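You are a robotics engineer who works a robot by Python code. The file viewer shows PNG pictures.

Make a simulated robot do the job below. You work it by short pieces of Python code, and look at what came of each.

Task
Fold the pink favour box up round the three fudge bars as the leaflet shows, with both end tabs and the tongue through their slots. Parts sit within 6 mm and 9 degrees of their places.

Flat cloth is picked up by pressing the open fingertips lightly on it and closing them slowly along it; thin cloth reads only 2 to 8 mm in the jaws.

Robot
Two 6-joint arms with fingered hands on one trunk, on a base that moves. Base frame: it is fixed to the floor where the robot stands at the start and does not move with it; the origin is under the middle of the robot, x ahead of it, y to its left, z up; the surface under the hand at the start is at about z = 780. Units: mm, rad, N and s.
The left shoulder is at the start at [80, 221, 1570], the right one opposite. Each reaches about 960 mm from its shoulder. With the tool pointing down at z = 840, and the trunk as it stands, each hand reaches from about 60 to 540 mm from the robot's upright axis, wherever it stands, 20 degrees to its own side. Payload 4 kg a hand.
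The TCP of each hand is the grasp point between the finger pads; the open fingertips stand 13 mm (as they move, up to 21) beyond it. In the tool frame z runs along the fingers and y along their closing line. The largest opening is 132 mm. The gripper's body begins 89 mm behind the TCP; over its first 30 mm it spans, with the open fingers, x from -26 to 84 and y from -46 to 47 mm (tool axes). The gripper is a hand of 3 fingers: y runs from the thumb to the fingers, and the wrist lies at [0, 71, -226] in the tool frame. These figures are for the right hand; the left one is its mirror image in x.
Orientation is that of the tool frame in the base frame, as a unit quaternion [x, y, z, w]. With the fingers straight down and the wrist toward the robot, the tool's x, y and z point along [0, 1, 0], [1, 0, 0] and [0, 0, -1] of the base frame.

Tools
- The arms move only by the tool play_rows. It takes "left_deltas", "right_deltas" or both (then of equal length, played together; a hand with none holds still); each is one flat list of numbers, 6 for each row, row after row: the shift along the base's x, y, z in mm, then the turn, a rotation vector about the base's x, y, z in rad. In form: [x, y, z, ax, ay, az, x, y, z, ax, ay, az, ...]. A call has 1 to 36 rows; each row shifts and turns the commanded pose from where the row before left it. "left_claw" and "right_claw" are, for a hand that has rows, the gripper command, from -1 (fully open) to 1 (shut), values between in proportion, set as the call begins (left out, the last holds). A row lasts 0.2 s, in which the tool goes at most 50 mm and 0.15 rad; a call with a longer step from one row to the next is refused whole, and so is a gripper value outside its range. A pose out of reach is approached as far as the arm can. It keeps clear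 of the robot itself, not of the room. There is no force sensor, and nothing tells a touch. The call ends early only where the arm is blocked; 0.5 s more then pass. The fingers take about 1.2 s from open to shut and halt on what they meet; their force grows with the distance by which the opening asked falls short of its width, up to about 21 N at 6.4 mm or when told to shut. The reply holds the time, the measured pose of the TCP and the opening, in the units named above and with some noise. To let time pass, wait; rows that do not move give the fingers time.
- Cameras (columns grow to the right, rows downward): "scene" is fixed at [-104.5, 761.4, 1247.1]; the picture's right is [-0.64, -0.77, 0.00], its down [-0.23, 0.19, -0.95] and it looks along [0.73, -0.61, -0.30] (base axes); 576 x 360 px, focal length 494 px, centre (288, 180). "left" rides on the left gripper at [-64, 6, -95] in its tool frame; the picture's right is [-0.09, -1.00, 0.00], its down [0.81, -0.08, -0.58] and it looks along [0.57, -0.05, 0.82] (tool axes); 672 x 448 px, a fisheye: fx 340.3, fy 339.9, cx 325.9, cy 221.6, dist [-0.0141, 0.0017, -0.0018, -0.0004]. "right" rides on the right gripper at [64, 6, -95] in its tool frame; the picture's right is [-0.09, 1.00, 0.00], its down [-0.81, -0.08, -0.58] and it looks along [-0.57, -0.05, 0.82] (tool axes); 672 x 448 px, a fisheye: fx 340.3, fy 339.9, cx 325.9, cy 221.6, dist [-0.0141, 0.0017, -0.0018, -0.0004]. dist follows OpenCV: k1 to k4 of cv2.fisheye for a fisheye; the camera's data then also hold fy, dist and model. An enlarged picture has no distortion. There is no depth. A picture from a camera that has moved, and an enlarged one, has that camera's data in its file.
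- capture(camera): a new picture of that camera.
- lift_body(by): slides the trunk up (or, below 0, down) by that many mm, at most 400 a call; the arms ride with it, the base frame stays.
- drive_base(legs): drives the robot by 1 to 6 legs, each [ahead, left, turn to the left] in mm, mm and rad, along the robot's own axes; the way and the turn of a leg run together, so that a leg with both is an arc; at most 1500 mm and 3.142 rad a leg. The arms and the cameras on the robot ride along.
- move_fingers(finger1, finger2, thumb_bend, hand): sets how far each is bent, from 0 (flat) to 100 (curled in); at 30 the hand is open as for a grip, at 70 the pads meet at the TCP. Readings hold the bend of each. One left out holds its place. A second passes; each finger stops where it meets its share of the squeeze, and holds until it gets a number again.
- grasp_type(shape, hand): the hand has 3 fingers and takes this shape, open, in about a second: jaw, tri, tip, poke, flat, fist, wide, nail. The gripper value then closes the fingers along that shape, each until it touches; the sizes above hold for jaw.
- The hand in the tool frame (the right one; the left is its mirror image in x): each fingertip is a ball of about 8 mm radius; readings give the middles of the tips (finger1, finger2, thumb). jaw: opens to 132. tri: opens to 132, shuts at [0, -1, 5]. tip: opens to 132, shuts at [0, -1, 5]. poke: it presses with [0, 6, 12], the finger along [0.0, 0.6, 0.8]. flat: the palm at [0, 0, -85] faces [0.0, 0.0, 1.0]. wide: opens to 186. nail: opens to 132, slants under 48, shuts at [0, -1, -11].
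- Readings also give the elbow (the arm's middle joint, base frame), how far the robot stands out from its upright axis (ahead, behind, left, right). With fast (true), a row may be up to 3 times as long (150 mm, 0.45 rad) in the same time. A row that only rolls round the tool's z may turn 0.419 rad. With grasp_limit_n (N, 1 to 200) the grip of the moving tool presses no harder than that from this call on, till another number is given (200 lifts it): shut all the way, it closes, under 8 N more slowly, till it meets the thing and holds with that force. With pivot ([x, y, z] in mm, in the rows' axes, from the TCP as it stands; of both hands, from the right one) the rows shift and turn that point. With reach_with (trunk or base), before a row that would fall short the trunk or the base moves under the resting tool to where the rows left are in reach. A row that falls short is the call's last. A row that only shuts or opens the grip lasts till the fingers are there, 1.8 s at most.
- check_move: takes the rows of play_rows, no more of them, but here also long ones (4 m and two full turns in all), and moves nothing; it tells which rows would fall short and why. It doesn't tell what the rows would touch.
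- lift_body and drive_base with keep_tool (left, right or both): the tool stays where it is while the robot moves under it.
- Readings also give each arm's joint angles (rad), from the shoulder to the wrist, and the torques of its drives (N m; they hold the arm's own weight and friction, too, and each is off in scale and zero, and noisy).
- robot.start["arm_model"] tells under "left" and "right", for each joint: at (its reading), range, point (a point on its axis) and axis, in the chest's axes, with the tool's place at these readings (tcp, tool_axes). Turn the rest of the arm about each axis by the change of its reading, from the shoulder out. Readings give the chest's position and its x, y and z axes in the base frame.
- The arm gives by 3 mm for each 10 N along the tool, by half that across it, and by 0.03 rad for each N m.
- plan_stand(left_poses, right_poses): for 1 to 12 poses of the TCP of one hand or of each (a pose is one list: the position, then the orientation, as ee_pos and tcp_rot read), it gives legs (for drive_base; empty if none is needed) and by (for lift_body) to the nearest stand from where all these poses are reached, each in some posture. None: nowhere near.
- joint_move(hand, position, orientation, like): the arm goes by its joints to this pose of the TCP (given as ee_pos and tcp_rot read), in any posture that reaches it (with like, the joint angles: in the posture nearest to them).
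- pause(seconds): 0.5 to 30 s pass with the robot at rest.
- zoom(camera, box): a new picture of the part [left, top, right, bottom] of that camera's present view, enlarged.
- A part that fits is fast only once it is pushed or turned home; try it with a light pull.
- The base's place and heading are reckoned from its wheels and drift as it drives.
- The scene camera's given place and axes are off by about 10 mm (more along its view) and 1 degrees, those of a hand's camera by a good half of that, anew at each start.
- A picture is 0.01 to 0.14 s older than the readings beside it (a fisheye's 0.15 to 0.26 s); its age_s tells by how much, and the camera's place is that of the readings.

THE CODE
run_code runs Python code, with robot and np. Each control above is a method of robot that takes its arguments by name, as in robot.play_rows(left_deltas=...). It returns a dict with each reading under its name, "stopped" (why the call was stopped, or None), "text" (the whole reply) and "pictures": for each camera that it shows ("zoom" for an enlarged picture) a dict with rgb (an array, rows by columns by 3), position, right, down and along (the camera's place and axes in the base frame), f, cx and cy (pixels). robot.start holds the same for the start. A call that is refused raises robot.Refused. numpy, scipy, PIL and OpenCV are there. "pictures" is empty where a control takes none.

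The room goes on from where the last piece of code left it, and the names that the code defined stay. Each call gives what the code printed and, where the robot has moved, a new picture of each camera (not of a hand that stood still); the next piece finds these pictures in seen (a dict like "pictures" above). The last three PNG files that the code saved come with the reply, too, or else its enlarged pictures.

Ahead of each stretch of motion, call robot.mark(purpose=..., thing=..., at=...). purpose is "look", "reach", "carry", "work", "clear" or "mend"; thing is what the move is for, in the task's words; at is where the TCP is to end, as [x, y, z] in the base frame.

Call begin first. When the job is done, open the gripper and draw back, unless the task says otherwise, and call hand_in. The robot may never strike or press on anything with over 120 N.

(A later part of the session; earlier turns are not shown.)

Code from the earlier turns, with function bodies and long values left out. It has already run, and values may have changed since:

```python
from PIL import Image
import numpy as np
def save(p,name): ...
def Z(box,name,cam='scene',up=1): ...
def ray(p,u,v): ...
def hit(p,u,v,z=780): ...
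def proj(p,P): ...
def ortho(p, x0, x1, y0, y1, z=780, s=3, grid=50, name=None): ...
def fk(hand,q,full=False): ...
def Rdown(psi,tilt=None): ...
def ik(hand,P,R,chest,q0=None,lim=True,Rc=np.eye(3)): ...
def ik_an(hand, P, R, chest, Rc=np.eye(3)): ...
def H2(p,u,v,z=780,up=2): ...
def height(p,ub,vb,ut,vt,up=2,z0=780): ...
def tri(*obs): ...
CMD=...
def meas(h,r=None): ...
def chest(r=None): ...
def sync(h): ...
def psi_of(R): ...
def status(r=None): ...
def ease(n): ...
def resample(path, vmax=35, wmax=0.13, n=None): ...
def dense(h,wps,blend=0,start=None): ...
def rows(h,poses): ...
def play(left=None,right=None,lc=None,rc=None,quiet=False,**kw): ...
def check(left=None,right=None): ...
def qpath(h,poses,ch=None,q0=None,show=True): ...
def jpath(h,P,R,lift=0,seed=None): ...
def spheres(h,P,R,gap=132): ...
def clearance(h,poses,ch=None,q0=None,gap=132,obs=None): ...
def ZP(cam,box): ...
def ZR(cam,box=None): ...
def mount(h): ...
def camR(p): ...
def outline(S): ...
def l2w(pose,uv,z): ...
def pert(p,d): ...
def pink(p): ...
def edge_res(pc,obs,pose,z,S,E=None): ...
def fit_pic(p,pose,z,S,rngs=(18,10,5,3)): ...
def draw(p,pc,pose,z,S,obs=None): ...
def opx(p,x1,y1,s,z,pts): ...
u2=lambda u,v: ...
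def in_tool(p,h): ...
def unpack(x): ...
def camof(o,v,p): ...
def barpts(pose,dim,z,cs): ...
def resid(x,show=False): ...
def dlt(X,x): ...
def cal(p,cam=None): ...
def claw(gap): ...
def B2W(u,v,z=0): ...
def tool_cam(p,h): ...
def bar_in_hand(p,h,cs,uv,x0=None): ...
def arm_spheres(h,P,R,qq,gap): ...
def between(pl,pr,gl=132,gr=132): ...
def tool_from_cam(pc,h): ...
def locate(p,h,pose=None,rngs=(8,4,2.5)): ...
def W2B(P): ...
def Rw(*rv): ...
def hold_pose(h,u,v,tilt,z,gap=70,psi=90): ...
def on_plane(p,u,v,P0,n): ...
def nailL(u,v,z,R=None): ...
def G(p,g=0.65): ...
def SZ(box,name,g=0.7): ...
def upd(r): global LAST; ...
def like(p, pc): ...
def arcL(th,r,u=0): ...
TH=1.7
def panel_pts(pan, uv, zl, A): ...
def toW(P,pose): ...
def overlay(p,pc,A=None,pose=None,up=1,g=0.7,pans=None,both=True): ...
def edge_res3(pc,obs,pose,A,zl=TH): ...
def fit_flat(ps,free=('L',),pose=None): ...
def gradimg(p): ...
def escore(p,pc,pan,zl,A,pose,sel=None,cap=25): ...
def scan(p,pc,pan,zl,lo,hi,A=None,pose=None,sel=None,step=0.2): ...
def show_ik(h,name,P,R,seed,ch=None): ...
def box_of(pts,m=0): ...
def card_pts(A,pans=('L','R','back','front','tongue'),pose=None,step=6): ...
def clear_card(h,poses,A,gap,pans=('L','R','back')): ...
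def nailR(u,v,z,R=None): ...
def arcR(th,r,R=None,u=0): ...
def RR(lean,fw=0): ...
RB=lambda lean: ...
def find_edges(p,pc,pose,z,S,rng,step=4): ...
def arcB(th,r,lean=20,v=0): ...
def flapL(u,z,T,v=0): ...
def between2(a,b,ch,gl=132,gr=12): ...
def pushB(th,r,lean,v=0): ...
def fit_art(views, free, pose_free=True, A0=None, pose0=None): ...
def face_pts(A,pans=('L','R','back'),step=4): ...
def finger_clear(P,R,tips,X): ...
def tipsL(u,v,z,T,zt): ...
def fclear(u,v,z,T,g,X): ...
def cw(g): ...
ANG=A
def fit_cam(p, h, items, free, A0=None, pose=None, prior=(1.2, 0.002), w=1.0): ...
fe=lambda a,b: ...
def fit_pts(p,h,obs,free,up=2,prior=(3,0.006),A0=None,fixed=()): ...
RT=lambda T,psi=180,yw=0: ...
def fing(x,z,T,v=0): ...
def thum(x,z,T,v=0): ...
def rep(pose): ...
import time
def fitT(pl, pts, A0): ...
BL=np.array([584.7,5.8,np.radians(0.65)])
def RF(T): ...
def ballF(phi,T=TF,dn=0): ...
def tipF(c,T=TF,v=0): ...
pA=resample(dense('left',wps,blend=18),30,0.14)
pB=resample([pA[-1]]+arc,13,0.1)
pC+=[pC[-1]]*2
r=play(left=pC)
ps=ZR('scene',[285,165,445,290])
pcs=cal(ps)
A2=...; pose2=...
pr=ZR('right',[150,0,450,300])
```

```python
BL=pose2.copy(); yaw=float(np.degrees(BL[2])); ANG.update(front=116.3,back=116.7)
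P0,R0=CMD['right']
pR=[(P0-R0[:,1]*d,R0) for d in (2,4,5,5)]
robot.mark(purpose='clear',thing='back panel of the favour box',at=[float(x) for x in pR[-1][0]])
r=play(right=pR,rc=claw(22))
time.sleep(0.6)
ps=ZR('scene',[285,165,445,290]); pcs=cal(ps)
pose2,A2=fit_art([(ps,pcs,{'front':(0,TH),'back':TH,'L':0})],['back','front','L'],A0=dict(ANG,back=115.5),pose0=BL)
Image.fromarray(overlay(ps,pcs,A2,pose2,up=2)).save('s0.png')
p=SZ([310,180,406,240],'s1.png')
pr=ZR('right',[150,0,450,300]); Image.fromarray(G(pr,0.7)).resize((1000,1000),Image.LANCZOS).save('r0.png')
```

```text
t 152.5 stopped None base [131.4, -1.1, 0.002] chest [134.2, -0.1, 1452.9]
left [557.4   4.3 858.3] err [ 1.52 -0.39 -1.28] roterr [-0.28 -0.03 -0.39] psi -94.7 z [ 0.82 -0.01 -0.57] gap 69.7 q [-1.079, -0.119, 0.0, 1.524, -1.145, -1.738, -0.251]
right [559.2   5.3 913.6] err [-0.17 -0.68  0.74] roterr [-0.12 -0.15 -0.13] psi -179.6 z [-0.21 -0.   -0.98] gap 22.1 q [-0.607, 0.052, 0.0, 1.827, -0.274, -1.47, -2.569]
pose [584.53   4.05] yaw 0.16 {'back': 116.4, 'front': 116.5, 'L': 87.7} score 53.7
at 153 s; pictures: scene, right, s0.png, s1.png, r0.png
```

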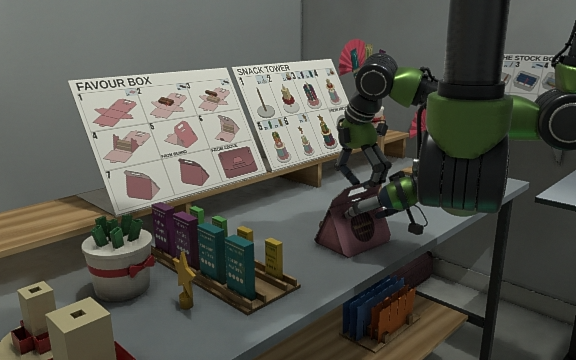

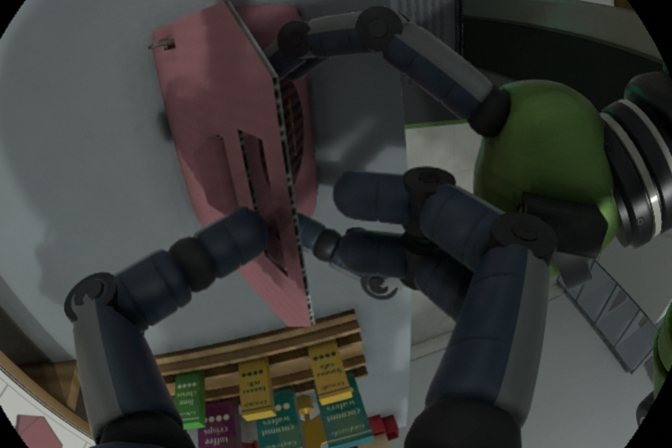

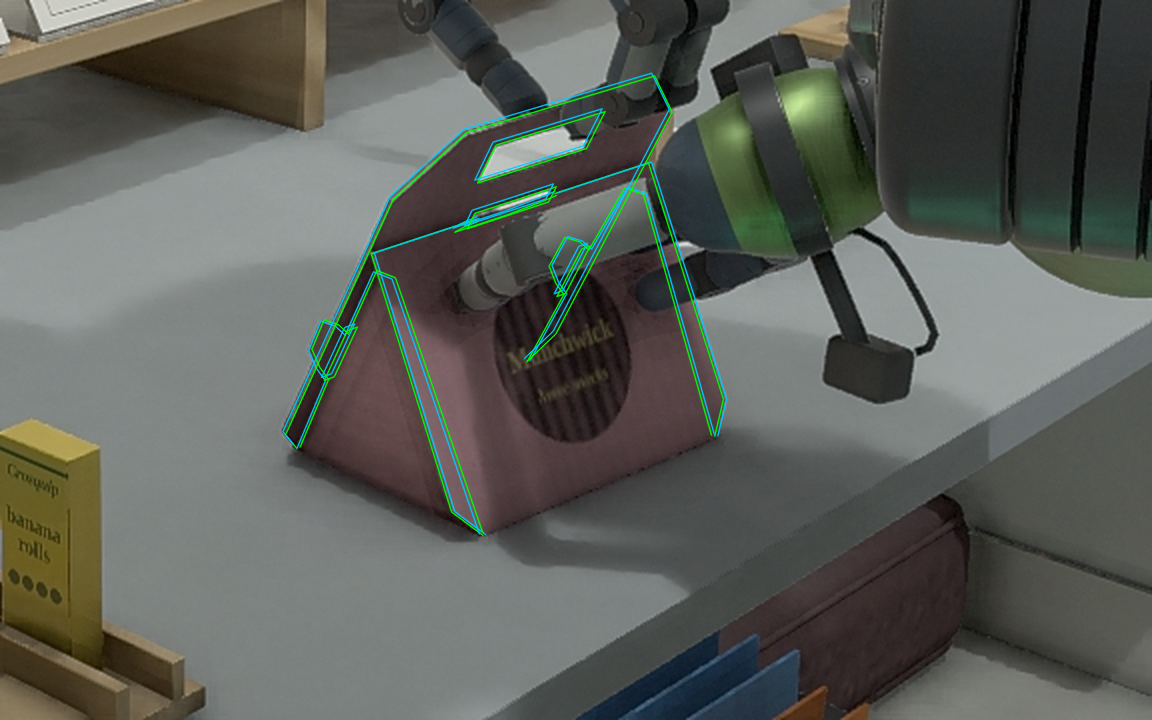

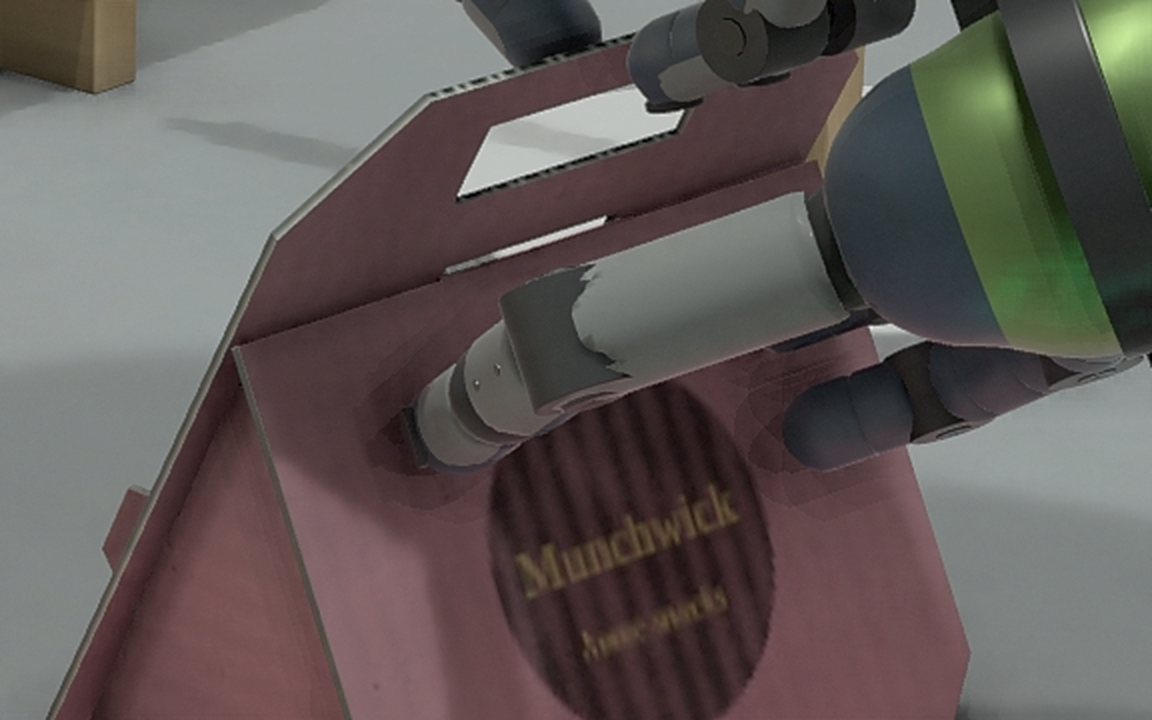

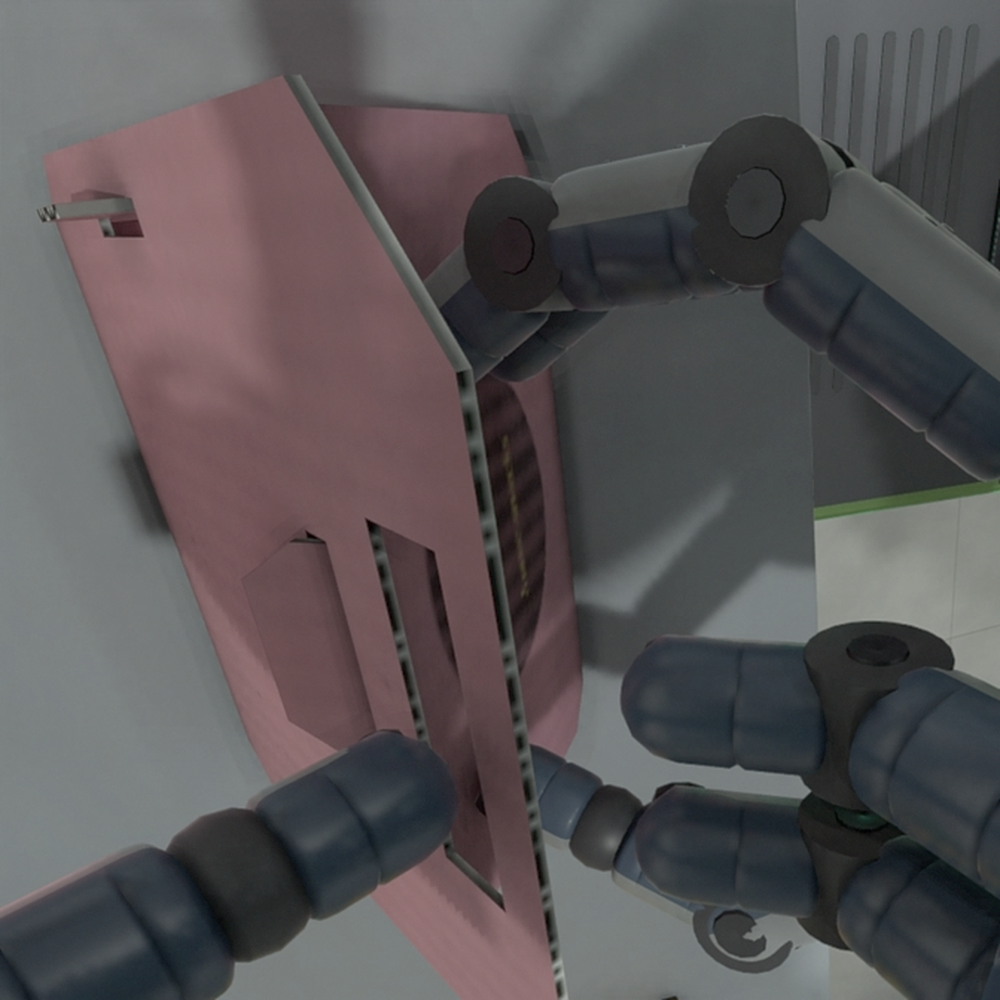

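```python
P0,R0=CMD['left']; n=np.array([-0.894,0,0.448])
pL=[(P0+n*d,R0) for d in (1.5,3.5,5.5,7,7)]
robot.mark(purpose='clear',thing='front panel of the favour box',at=[float(x) for x in pL[-1][0]])
r=play(left=pL)
time.sleep(0.8)
ps=ZR('scene',[285,165,445,290]); pcs=cal(ps)
for f0 in (116,112.5):
    pose2,A2=fit_art([(ps,pcs,{'front':(0,TH),'back':TH,'L':0})],['back','front','L'],A0=dict(ANG,front=f0,back=116),pose0=BL)
p=SZ([310,180,406,240],'s1.png')
pr=ZR('right',[150,0,450,300]); Image.fromarray(G(pr,0.7)).resize((1000,1000),Image.LANCZOS).save('r0.png')
```

```text
t 153.8 stopped None base [131.4, -1.1, 0.002] chest [134.4, -0.1, 1453.0]
left [550.7   5.3 862.1] err [ 1.08  0.61 -0.62] roterr [-0.22  0.21 -0.22] psi -94.6 z [ 0.82 -0.01 -0.58] gap 69.6 q [-1.094, -0.127, 0.0, 1.541, -1.143, -1.759, -0.253]
right [559.2   5.2 913.5] err [-0.17 -0.78  0.64] roterr [-0.12 -0.15 -0.13] psi -179.6 z [-0.21 -0.   -0.98] gap 21.9 q [-0.607, 0.052, 0.0, 1.829, -0.274, -1.47, -2.569]
pose [584.49   4.26] yaw -0.02 {'back': 116.5, 'front': 115.9, 'L': 87.9} score 55.9
pose [584.49   4.28] yaw -0.02 {'back': 116.5, 'front': 115.9, 'L': 87.9} score 55.9
at 154 s; pictures: scene, left, s1.png, r0.png
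```

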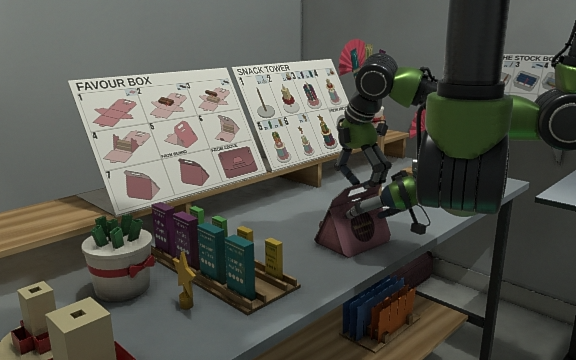

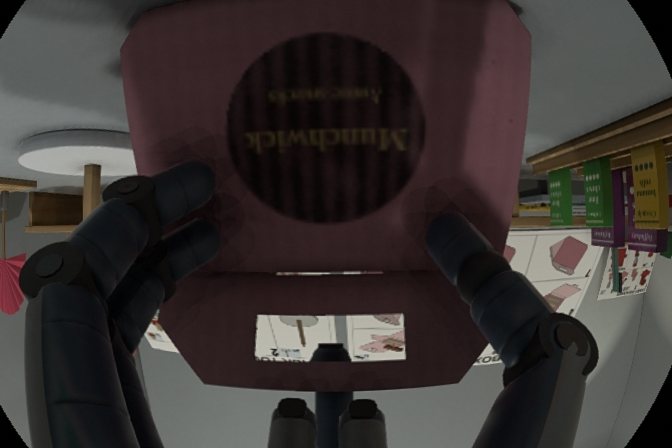

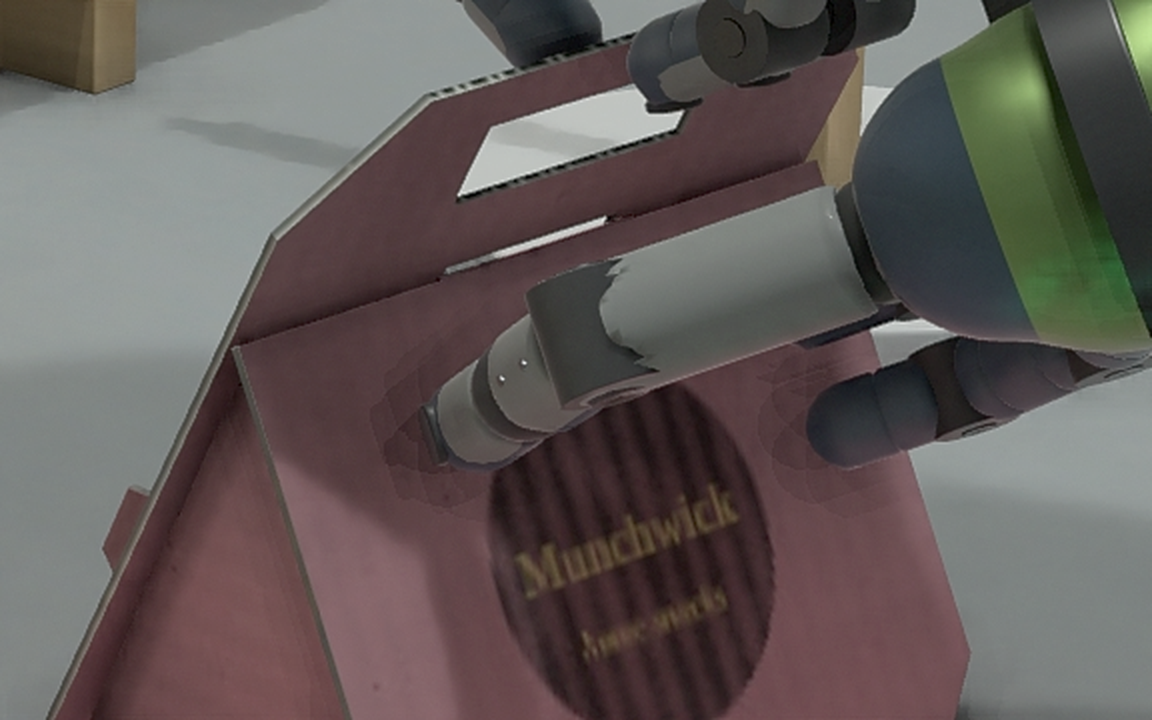

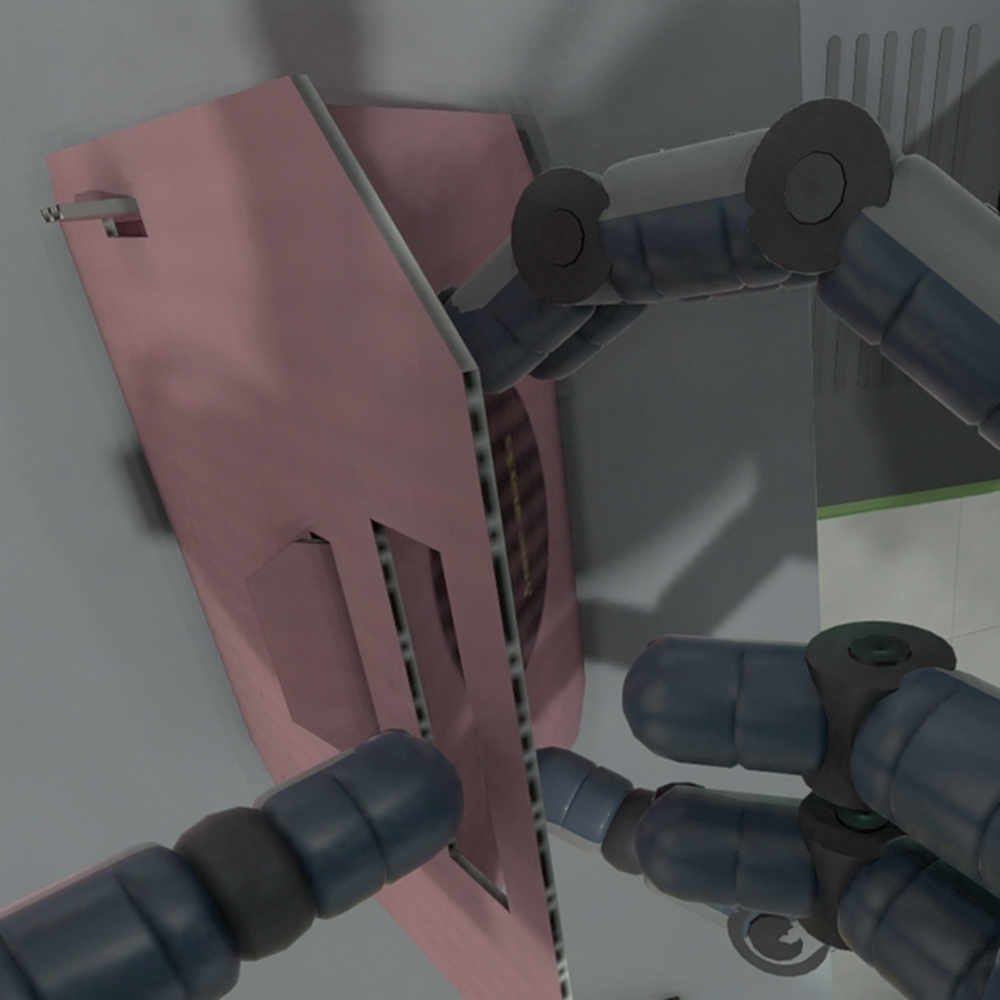

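```python
BL=pose2.copy()
P0,R0=CMD['left']; Q0,S0=CMD['right']
pL=resample(dense('left',[(P0+np.array([-70,8,22.]),R0),(P0+np.array([-130,110,80.]),Rw(0,15,0)@R0)],blend=40),35,0.1)
pR=resample(dense('right',[(Q0+np.array([3,0,50.]),S0),(Q0+np.array([0,-60,125.]),Rw(0,-8,0)@S0)],blend=25),24,0.1,n=len(pL))
print(len(pL))
for i in range(len(pL)):
    g=min(132,22+110*0.2*(i+1)); print(i,int(g),end=' '); between([pL[i]],[pR[i]],min(132,70+22*(i+1)),g)
clearance('left',pL); clearance('right',pR)
clear_card('right',pR,ANG,70,pans=('back','front'))
check(left=pL,right=pR)
```

```text
8
0 44    between arms [20]
1 66    between arms [20]
2 88    between arms [23]
3 110    between arms [32]
4 132    between arms [50]
5 132    between arms [76]
6 132    between arms [94]
7 132    between arms [103]
left qmin [-1.29 -0.56  1.56 -1.14 -2.01 -0.52] qmax [-1.12 -0.14  2.23 -0.97 -1.79 -0.24] maxerr 8.6 last [-1.22 -0.56  2.23 -0.97 -2.01 -0.52  8.64]
   clear {}
right qmin [-0.61  0.03  1.83 -0.29 -1.69 -2.75] qmax [-0.52  0.09  2.23 -0.27 -1.49 -2.58] maxerr 0.0 last [-0.52  0.03  2.23 -0.29 -1.69 -2.75  0.  ]
   clear {}
   to card [17, 26, 37, 51, 68, 85, 97, 104]
left hand would fall short: row 6, 7 (row 6: joint 5 at its end (1 is at the shoulder); short by 33.0 mm and 0.07 rad; the last pose is in reach with the trunk moved by 50.0 mm; with reach_with the robot looks for a place from which the rows are in reach)
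left fingertips at the last pose, as now bent (base frame): [[410.0, 73.0, 928.0], [428.0, 70.0, 943.0], [427.0, 158.0, 944.0]]
right fingertips at the last pose, as now bent (base frame): [[543.0, -67.0, 1050.0], [542.0, -43.0, 1050.0], [581.0, -54.0, 1048.0]]
at 154 s; pictures: scene
```

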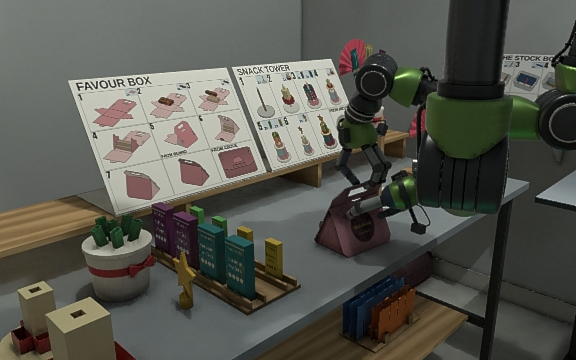

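```python
pL=resample(dense('left',[(P0+np.array([-70,8,20.]),R0),(P0+np.array([-125,45,28.]),R0)],blend=40),28,0.1,n=8)
q=qpath('left',pL); between(pL,pR,132,100)
t=robot.check_move(left_deltas=rows('left',pL),right_deltas=rows('right',pR))['text']; print(t)
if 'every row is in reach' in t:
    robot.mark(purpose='clear',thing='favour box',at=[float(x) for x in pL[-1][0]])
    r=play(left=pL,right=pR,lc=-1,rc=-1)
    time.sleep(2.0)
    ps=ZR('scene',[285,165,445,290]); pcs=cal(ps)
    pose2,A2=fit_art([(ps,pcs,{'front':(0,TH),'back':TH,'L':0})],['back','front','L'],A0=dict(ANG,front=116,back=116.4),pose0=BL)
    p=SZ([295,175,423,265],'s1.png')
    pr=ZR('right'); Image.fromarray(G(pr,0.7)).resize((1344,896),Image.LANCZOS).save('r0.png')
```

```text
left qmin [-1.43 -0.4   1.55 -1.14 -2.01 -0.25] qmax [-1.11 -0.14  1.85 -1.04 -1.78 -0.13] maxerr 17.3 last [-1.43 -0.4   1.85 -1.04 -2.01 -0.13 17.31]
   between arms [7, 21, 26, 31, 43, 65, 78, 83]
left hand would fall short: row 6, 7, 8 (row 6: joint 5 at its end (1 is at the shoulder); short by 13.0 mm and 0.0 rad; the last pose is in reach with the trunk moved by 100.0 mm; with reach_with the robot looks for a place from which the rows are in reach)
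left fingertips at the last pose, as now bent (base frame): [[419.0, 8.0, 874.0], [433.0, 5.0, 893.0], [431.0, 93.0, 894.0]]
right fingertips at the last pose, as now bent (base frame): [[543.0, -67.0, 1050.0], [542.0, -43.0, 1050.0], [581.0, -54.0, 1048.0]]
at 154 s; pictures: scene
```

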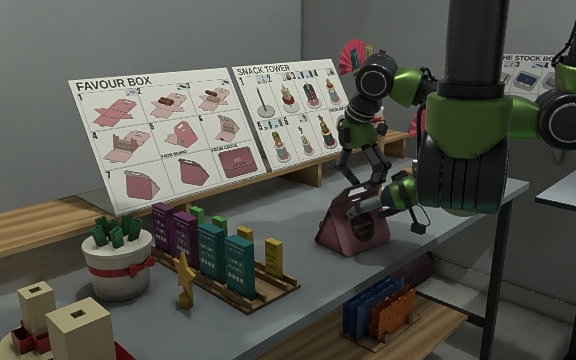

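```python
pL=resample(dense('left',[(P0+np.array([-60,4,18.]),RT(54,-99)),(P0+np.array([-120,25,38.]),RT(44,-128))],blend=35),28,0.12,n=8)
q=qpath('left',pL)
for i in range(len(pL)): between([pL[i]],[pR[i]],min(132,70+22*(i+1)),min(132,22+22*(i+1)))
clear_card('left',pL,ANG,132,pans=('back','front'))
t=robot.check_move(left_deltas=rows('left',pL),right_deltas=rows('right',pR))['text']; print(t)
if 'every row is in reach' in t:
    robot.mark(purpose='clear',thing='favour box',at=[float(x) for x in pL[-1][0]])
    r=play(left=pL,right=pR,lc=-1,rc=-1)
    time.sleep(2.0)
    ps=ZR('scene',[285,165,445,290]); pcs=cal(ps)
    pose2,A2=fit_art([(ps,pcs,{'front':(0,TH),'back':TH,'L':0})],['back','front','L'],A0=dict(ANG,front=116,back=116.4),pose0=BL)
    p=SZ([295,175,423,265],'s1.png')
    pr=ZR('right'); Image.fromarray(G(pr,0.7)).resize((1344,896),Image.LANCZOS).save('r0.png')
```

```text
left qmin [-1.44 -0.35  1.56 -1.24 -1.96 -0.79] qmax [-1.11 -0.14  1.87 -1.13 -1.78 -0.26] maxerr 0.0 last [-1.44 -0.35  1.87 -1.24 -1.96 -0.79  0.  ]
   between arms [20]
   between arms [19]
   between arms [23]
   between arms [30]
   between arms [40]
   between arms [50]
   between arms [58]
   between arms [61]
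   to card [16, 35, 57, 70, 78, 85, 90, 92]
every row is in reach
left fingertips at the last pose, as now bent (base frame): [[408.0, 3.0, 872.0], [421.0, -12.0, 886.0], [452.0, 64.0, 918.0]]
right fingertips at the last pose, as now bent (base frame): [[543.0, -67.0, 1050.0], [542.0, -43.0, 1050.0], [581.0, -54.0, 1048.0]]
t 155.9 stopped None base [131.4, -1.1, 0.002] chest [134.0, 0.1, 1453.0]
left [429.9  30.8 899.9] err [ 0.28  1.11 -0.82] roterr [-0.19  0.04 -0.32] psi -119.8 z [ 0.69 -0.01 -0.72] gap 131.4 q [-1.452, -0.347, 0.0, 1.871, -1.243, -1.967, -0.785]
right [ 560.5  -55.  1036.2] err [ 1.13 -0.98 -1.66] roterr [-0.15  0.13 -0.13] psi -179.6 z [-0.07 -0.   -1.  ] gap 131.8 q [-0.513, 0.03, 0.0, 2.232, -0.295, -1.693, -2.758]
pose [584.53   4.31] yaw 0.10 {'back': 116.7, 'front': 116.2, 'L': 87.9} score 51.9
at 156 s; pictures: scene, right, left, s1.png, r0.png
```

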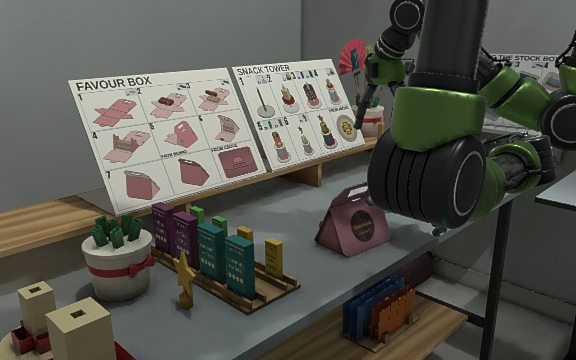

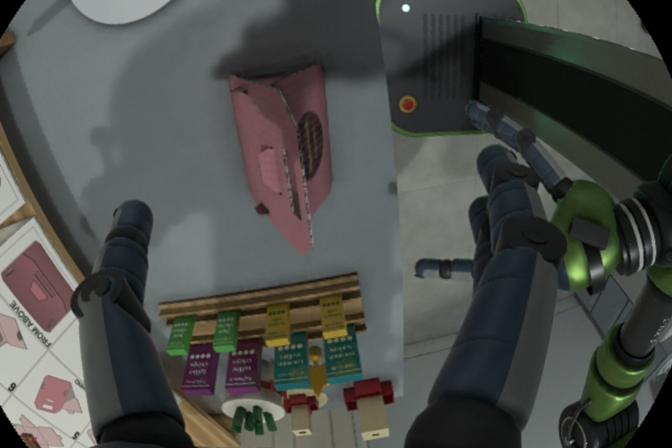

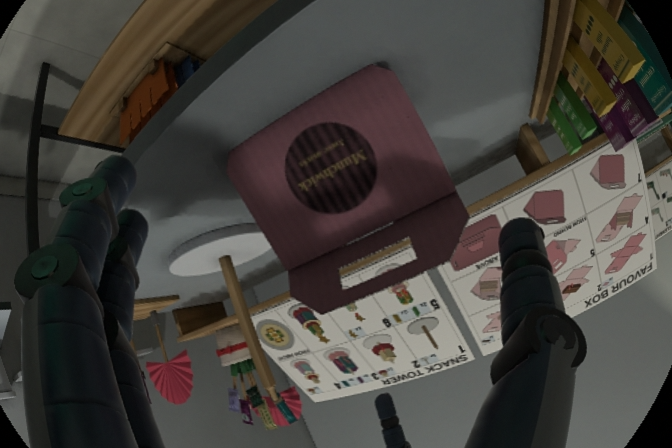

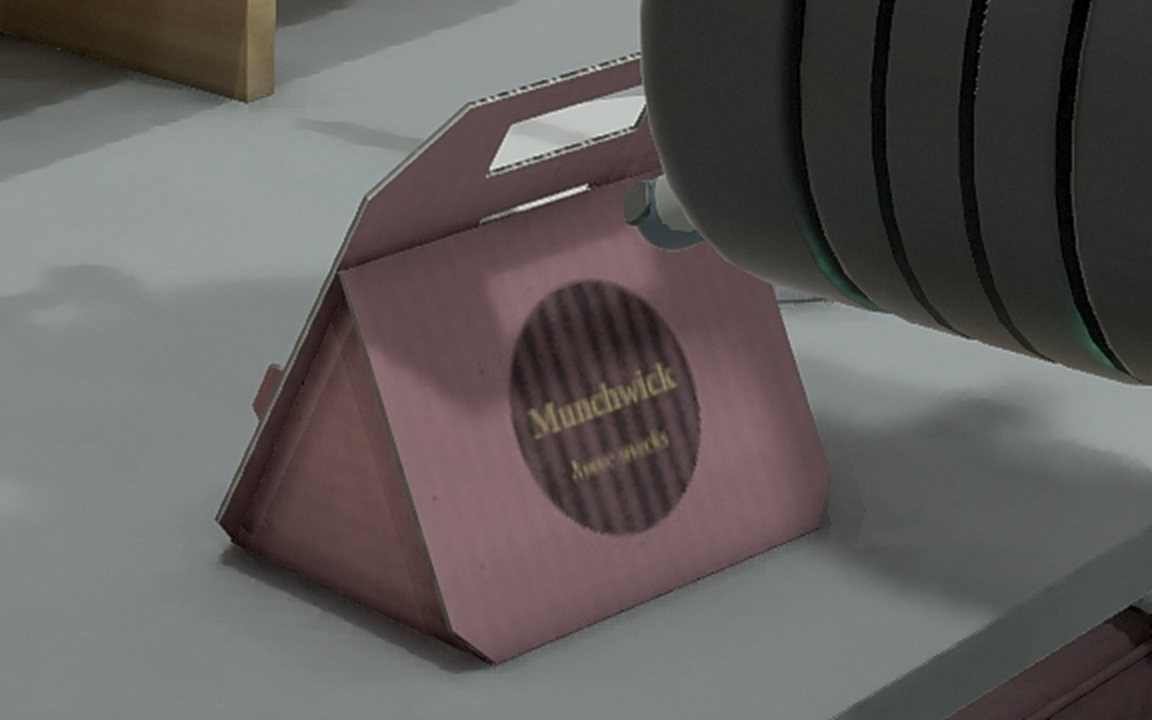

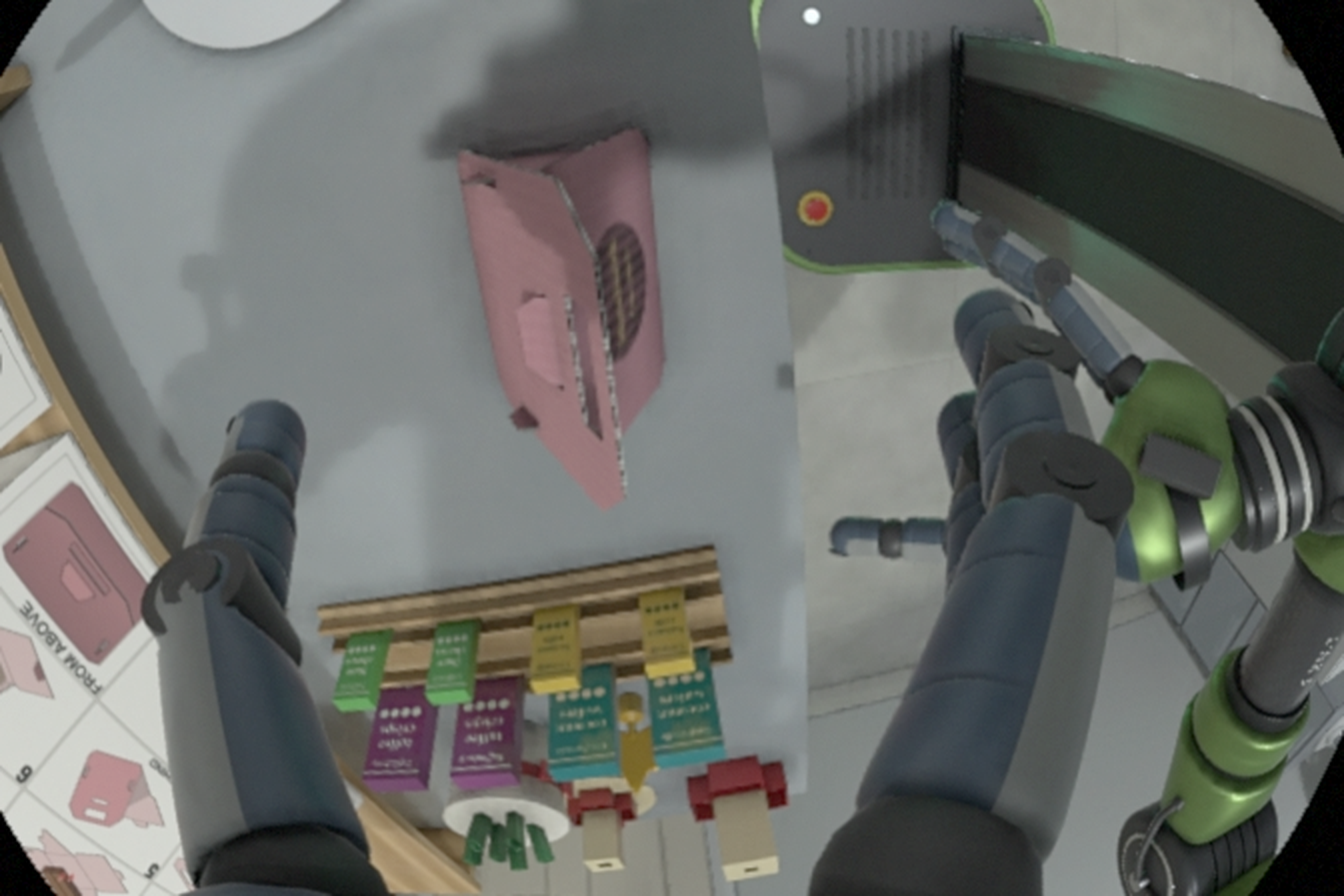

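```python
upd(robot.pause(seconds=5))
ps=ZR('scene',[285,165,445,290]); pcs=cal(ps)
pose3,A3=fit_art([(ps,pcs,{'front':(0,TH),'back':TH,'L':0})],['back','front','L'],A0=dict(ANG,front=116,back=116.4),pose0=BL)
p=SZ([295,175,423,265],'s1.png')
pr=ZR('right',[180,55,390,265]); Image.fromarray(G(pr,0.8)).resize((1100,1100),Image.LANCZOS).save('r0.png')
p=ZR('scene'); s0=robot.start['pictures']['scene']['rgb']
Image.fromarray(np.vstack([s0,p['rgb']])).resize((1008,1260),Image.LANCZOS).save('s0.png')
```

```text
pose [584.49   4.33] yaw 0.08 {'back': 116.8, 'front': 116.2, 'L': 87.9} score 51.7
at 161 s; pictures: scene, s1.png, r0.png, s0.png
```

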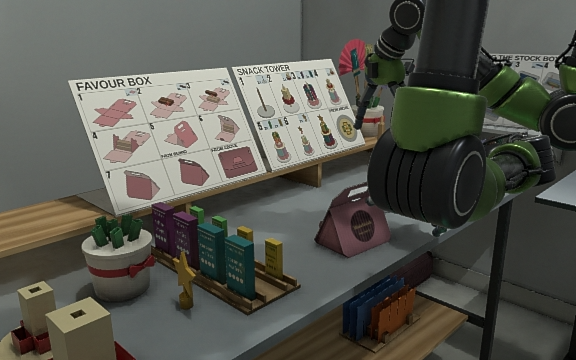

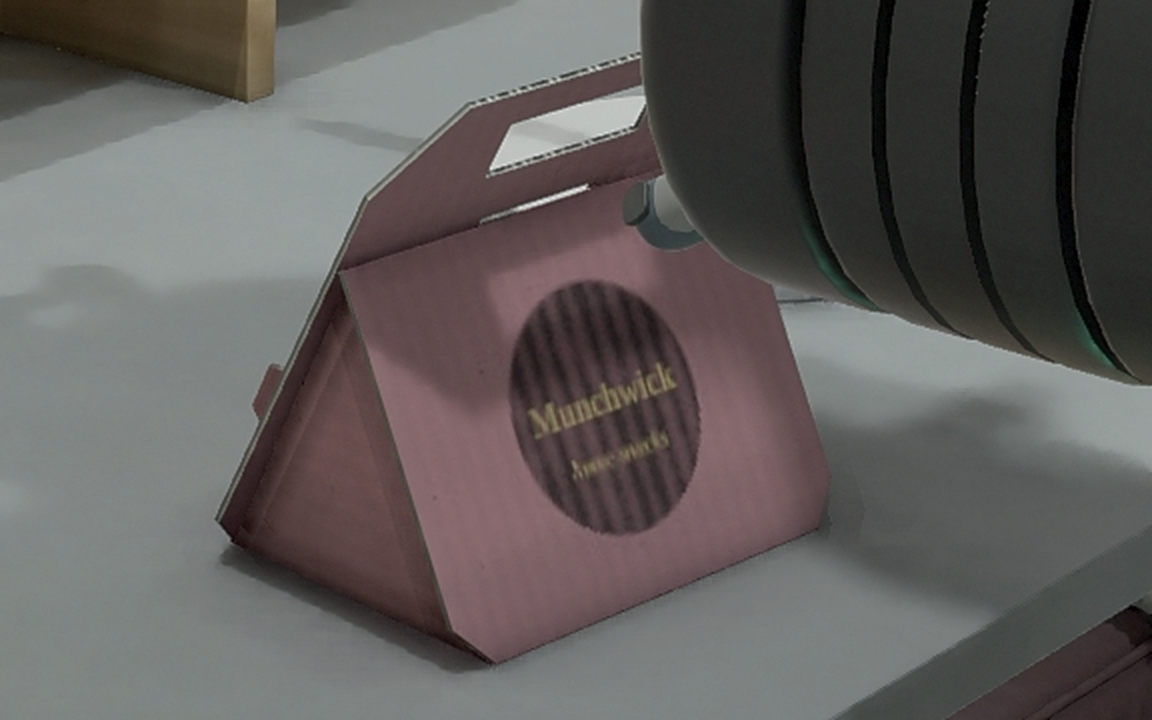

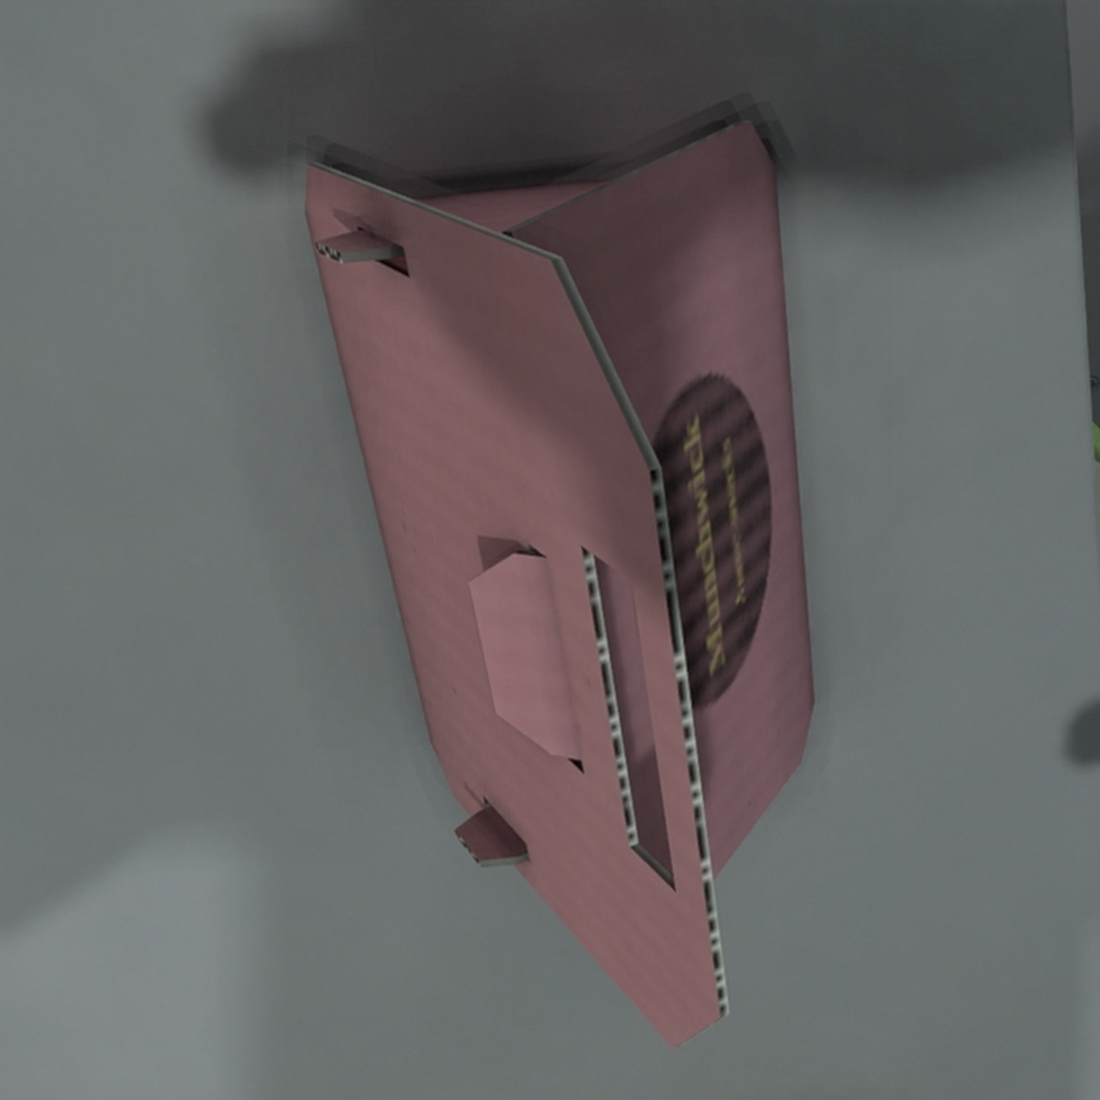

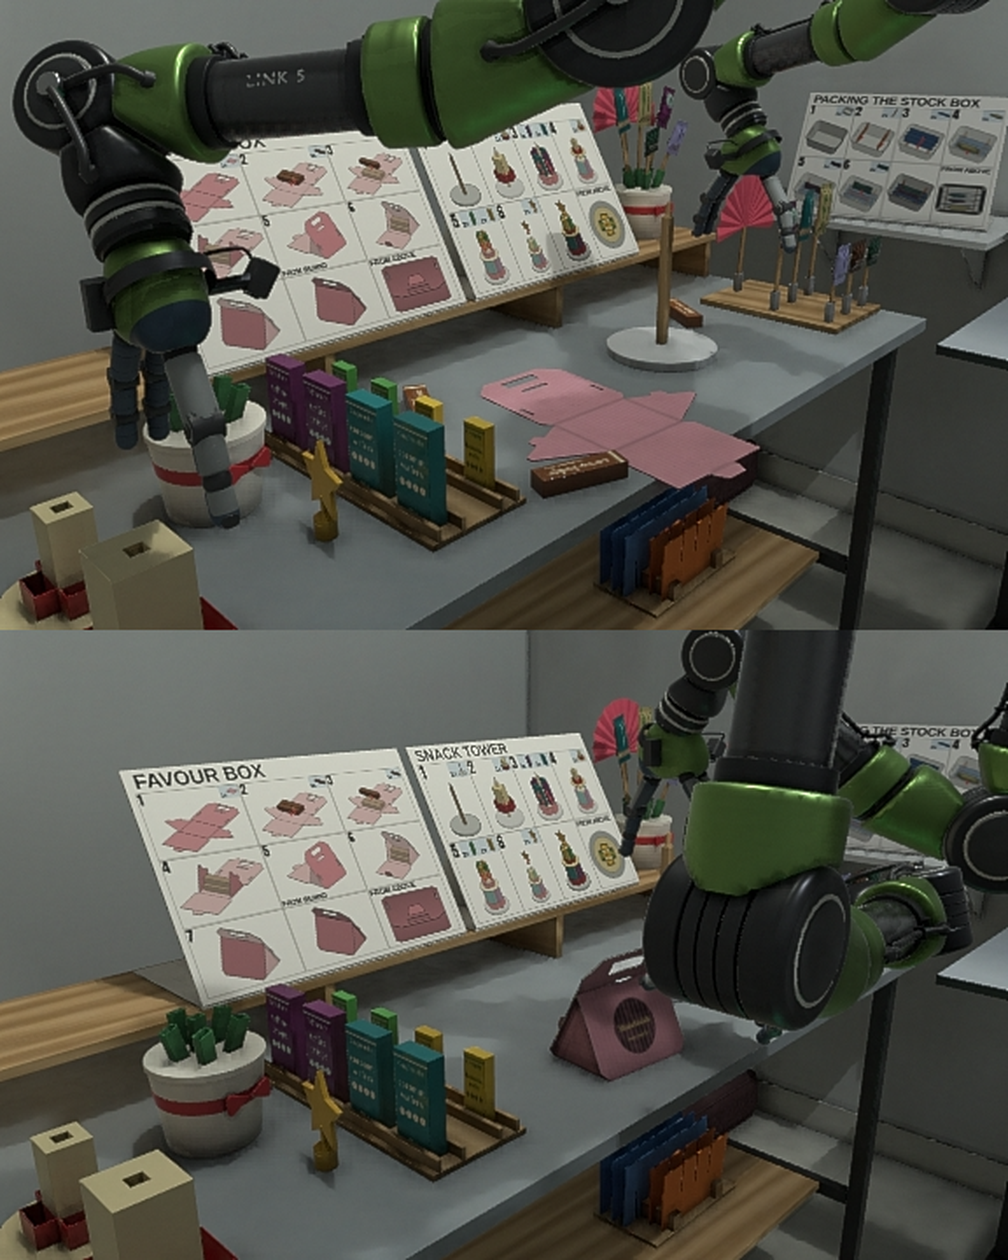

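Request:
hand_in()

```text
Handed in.
```

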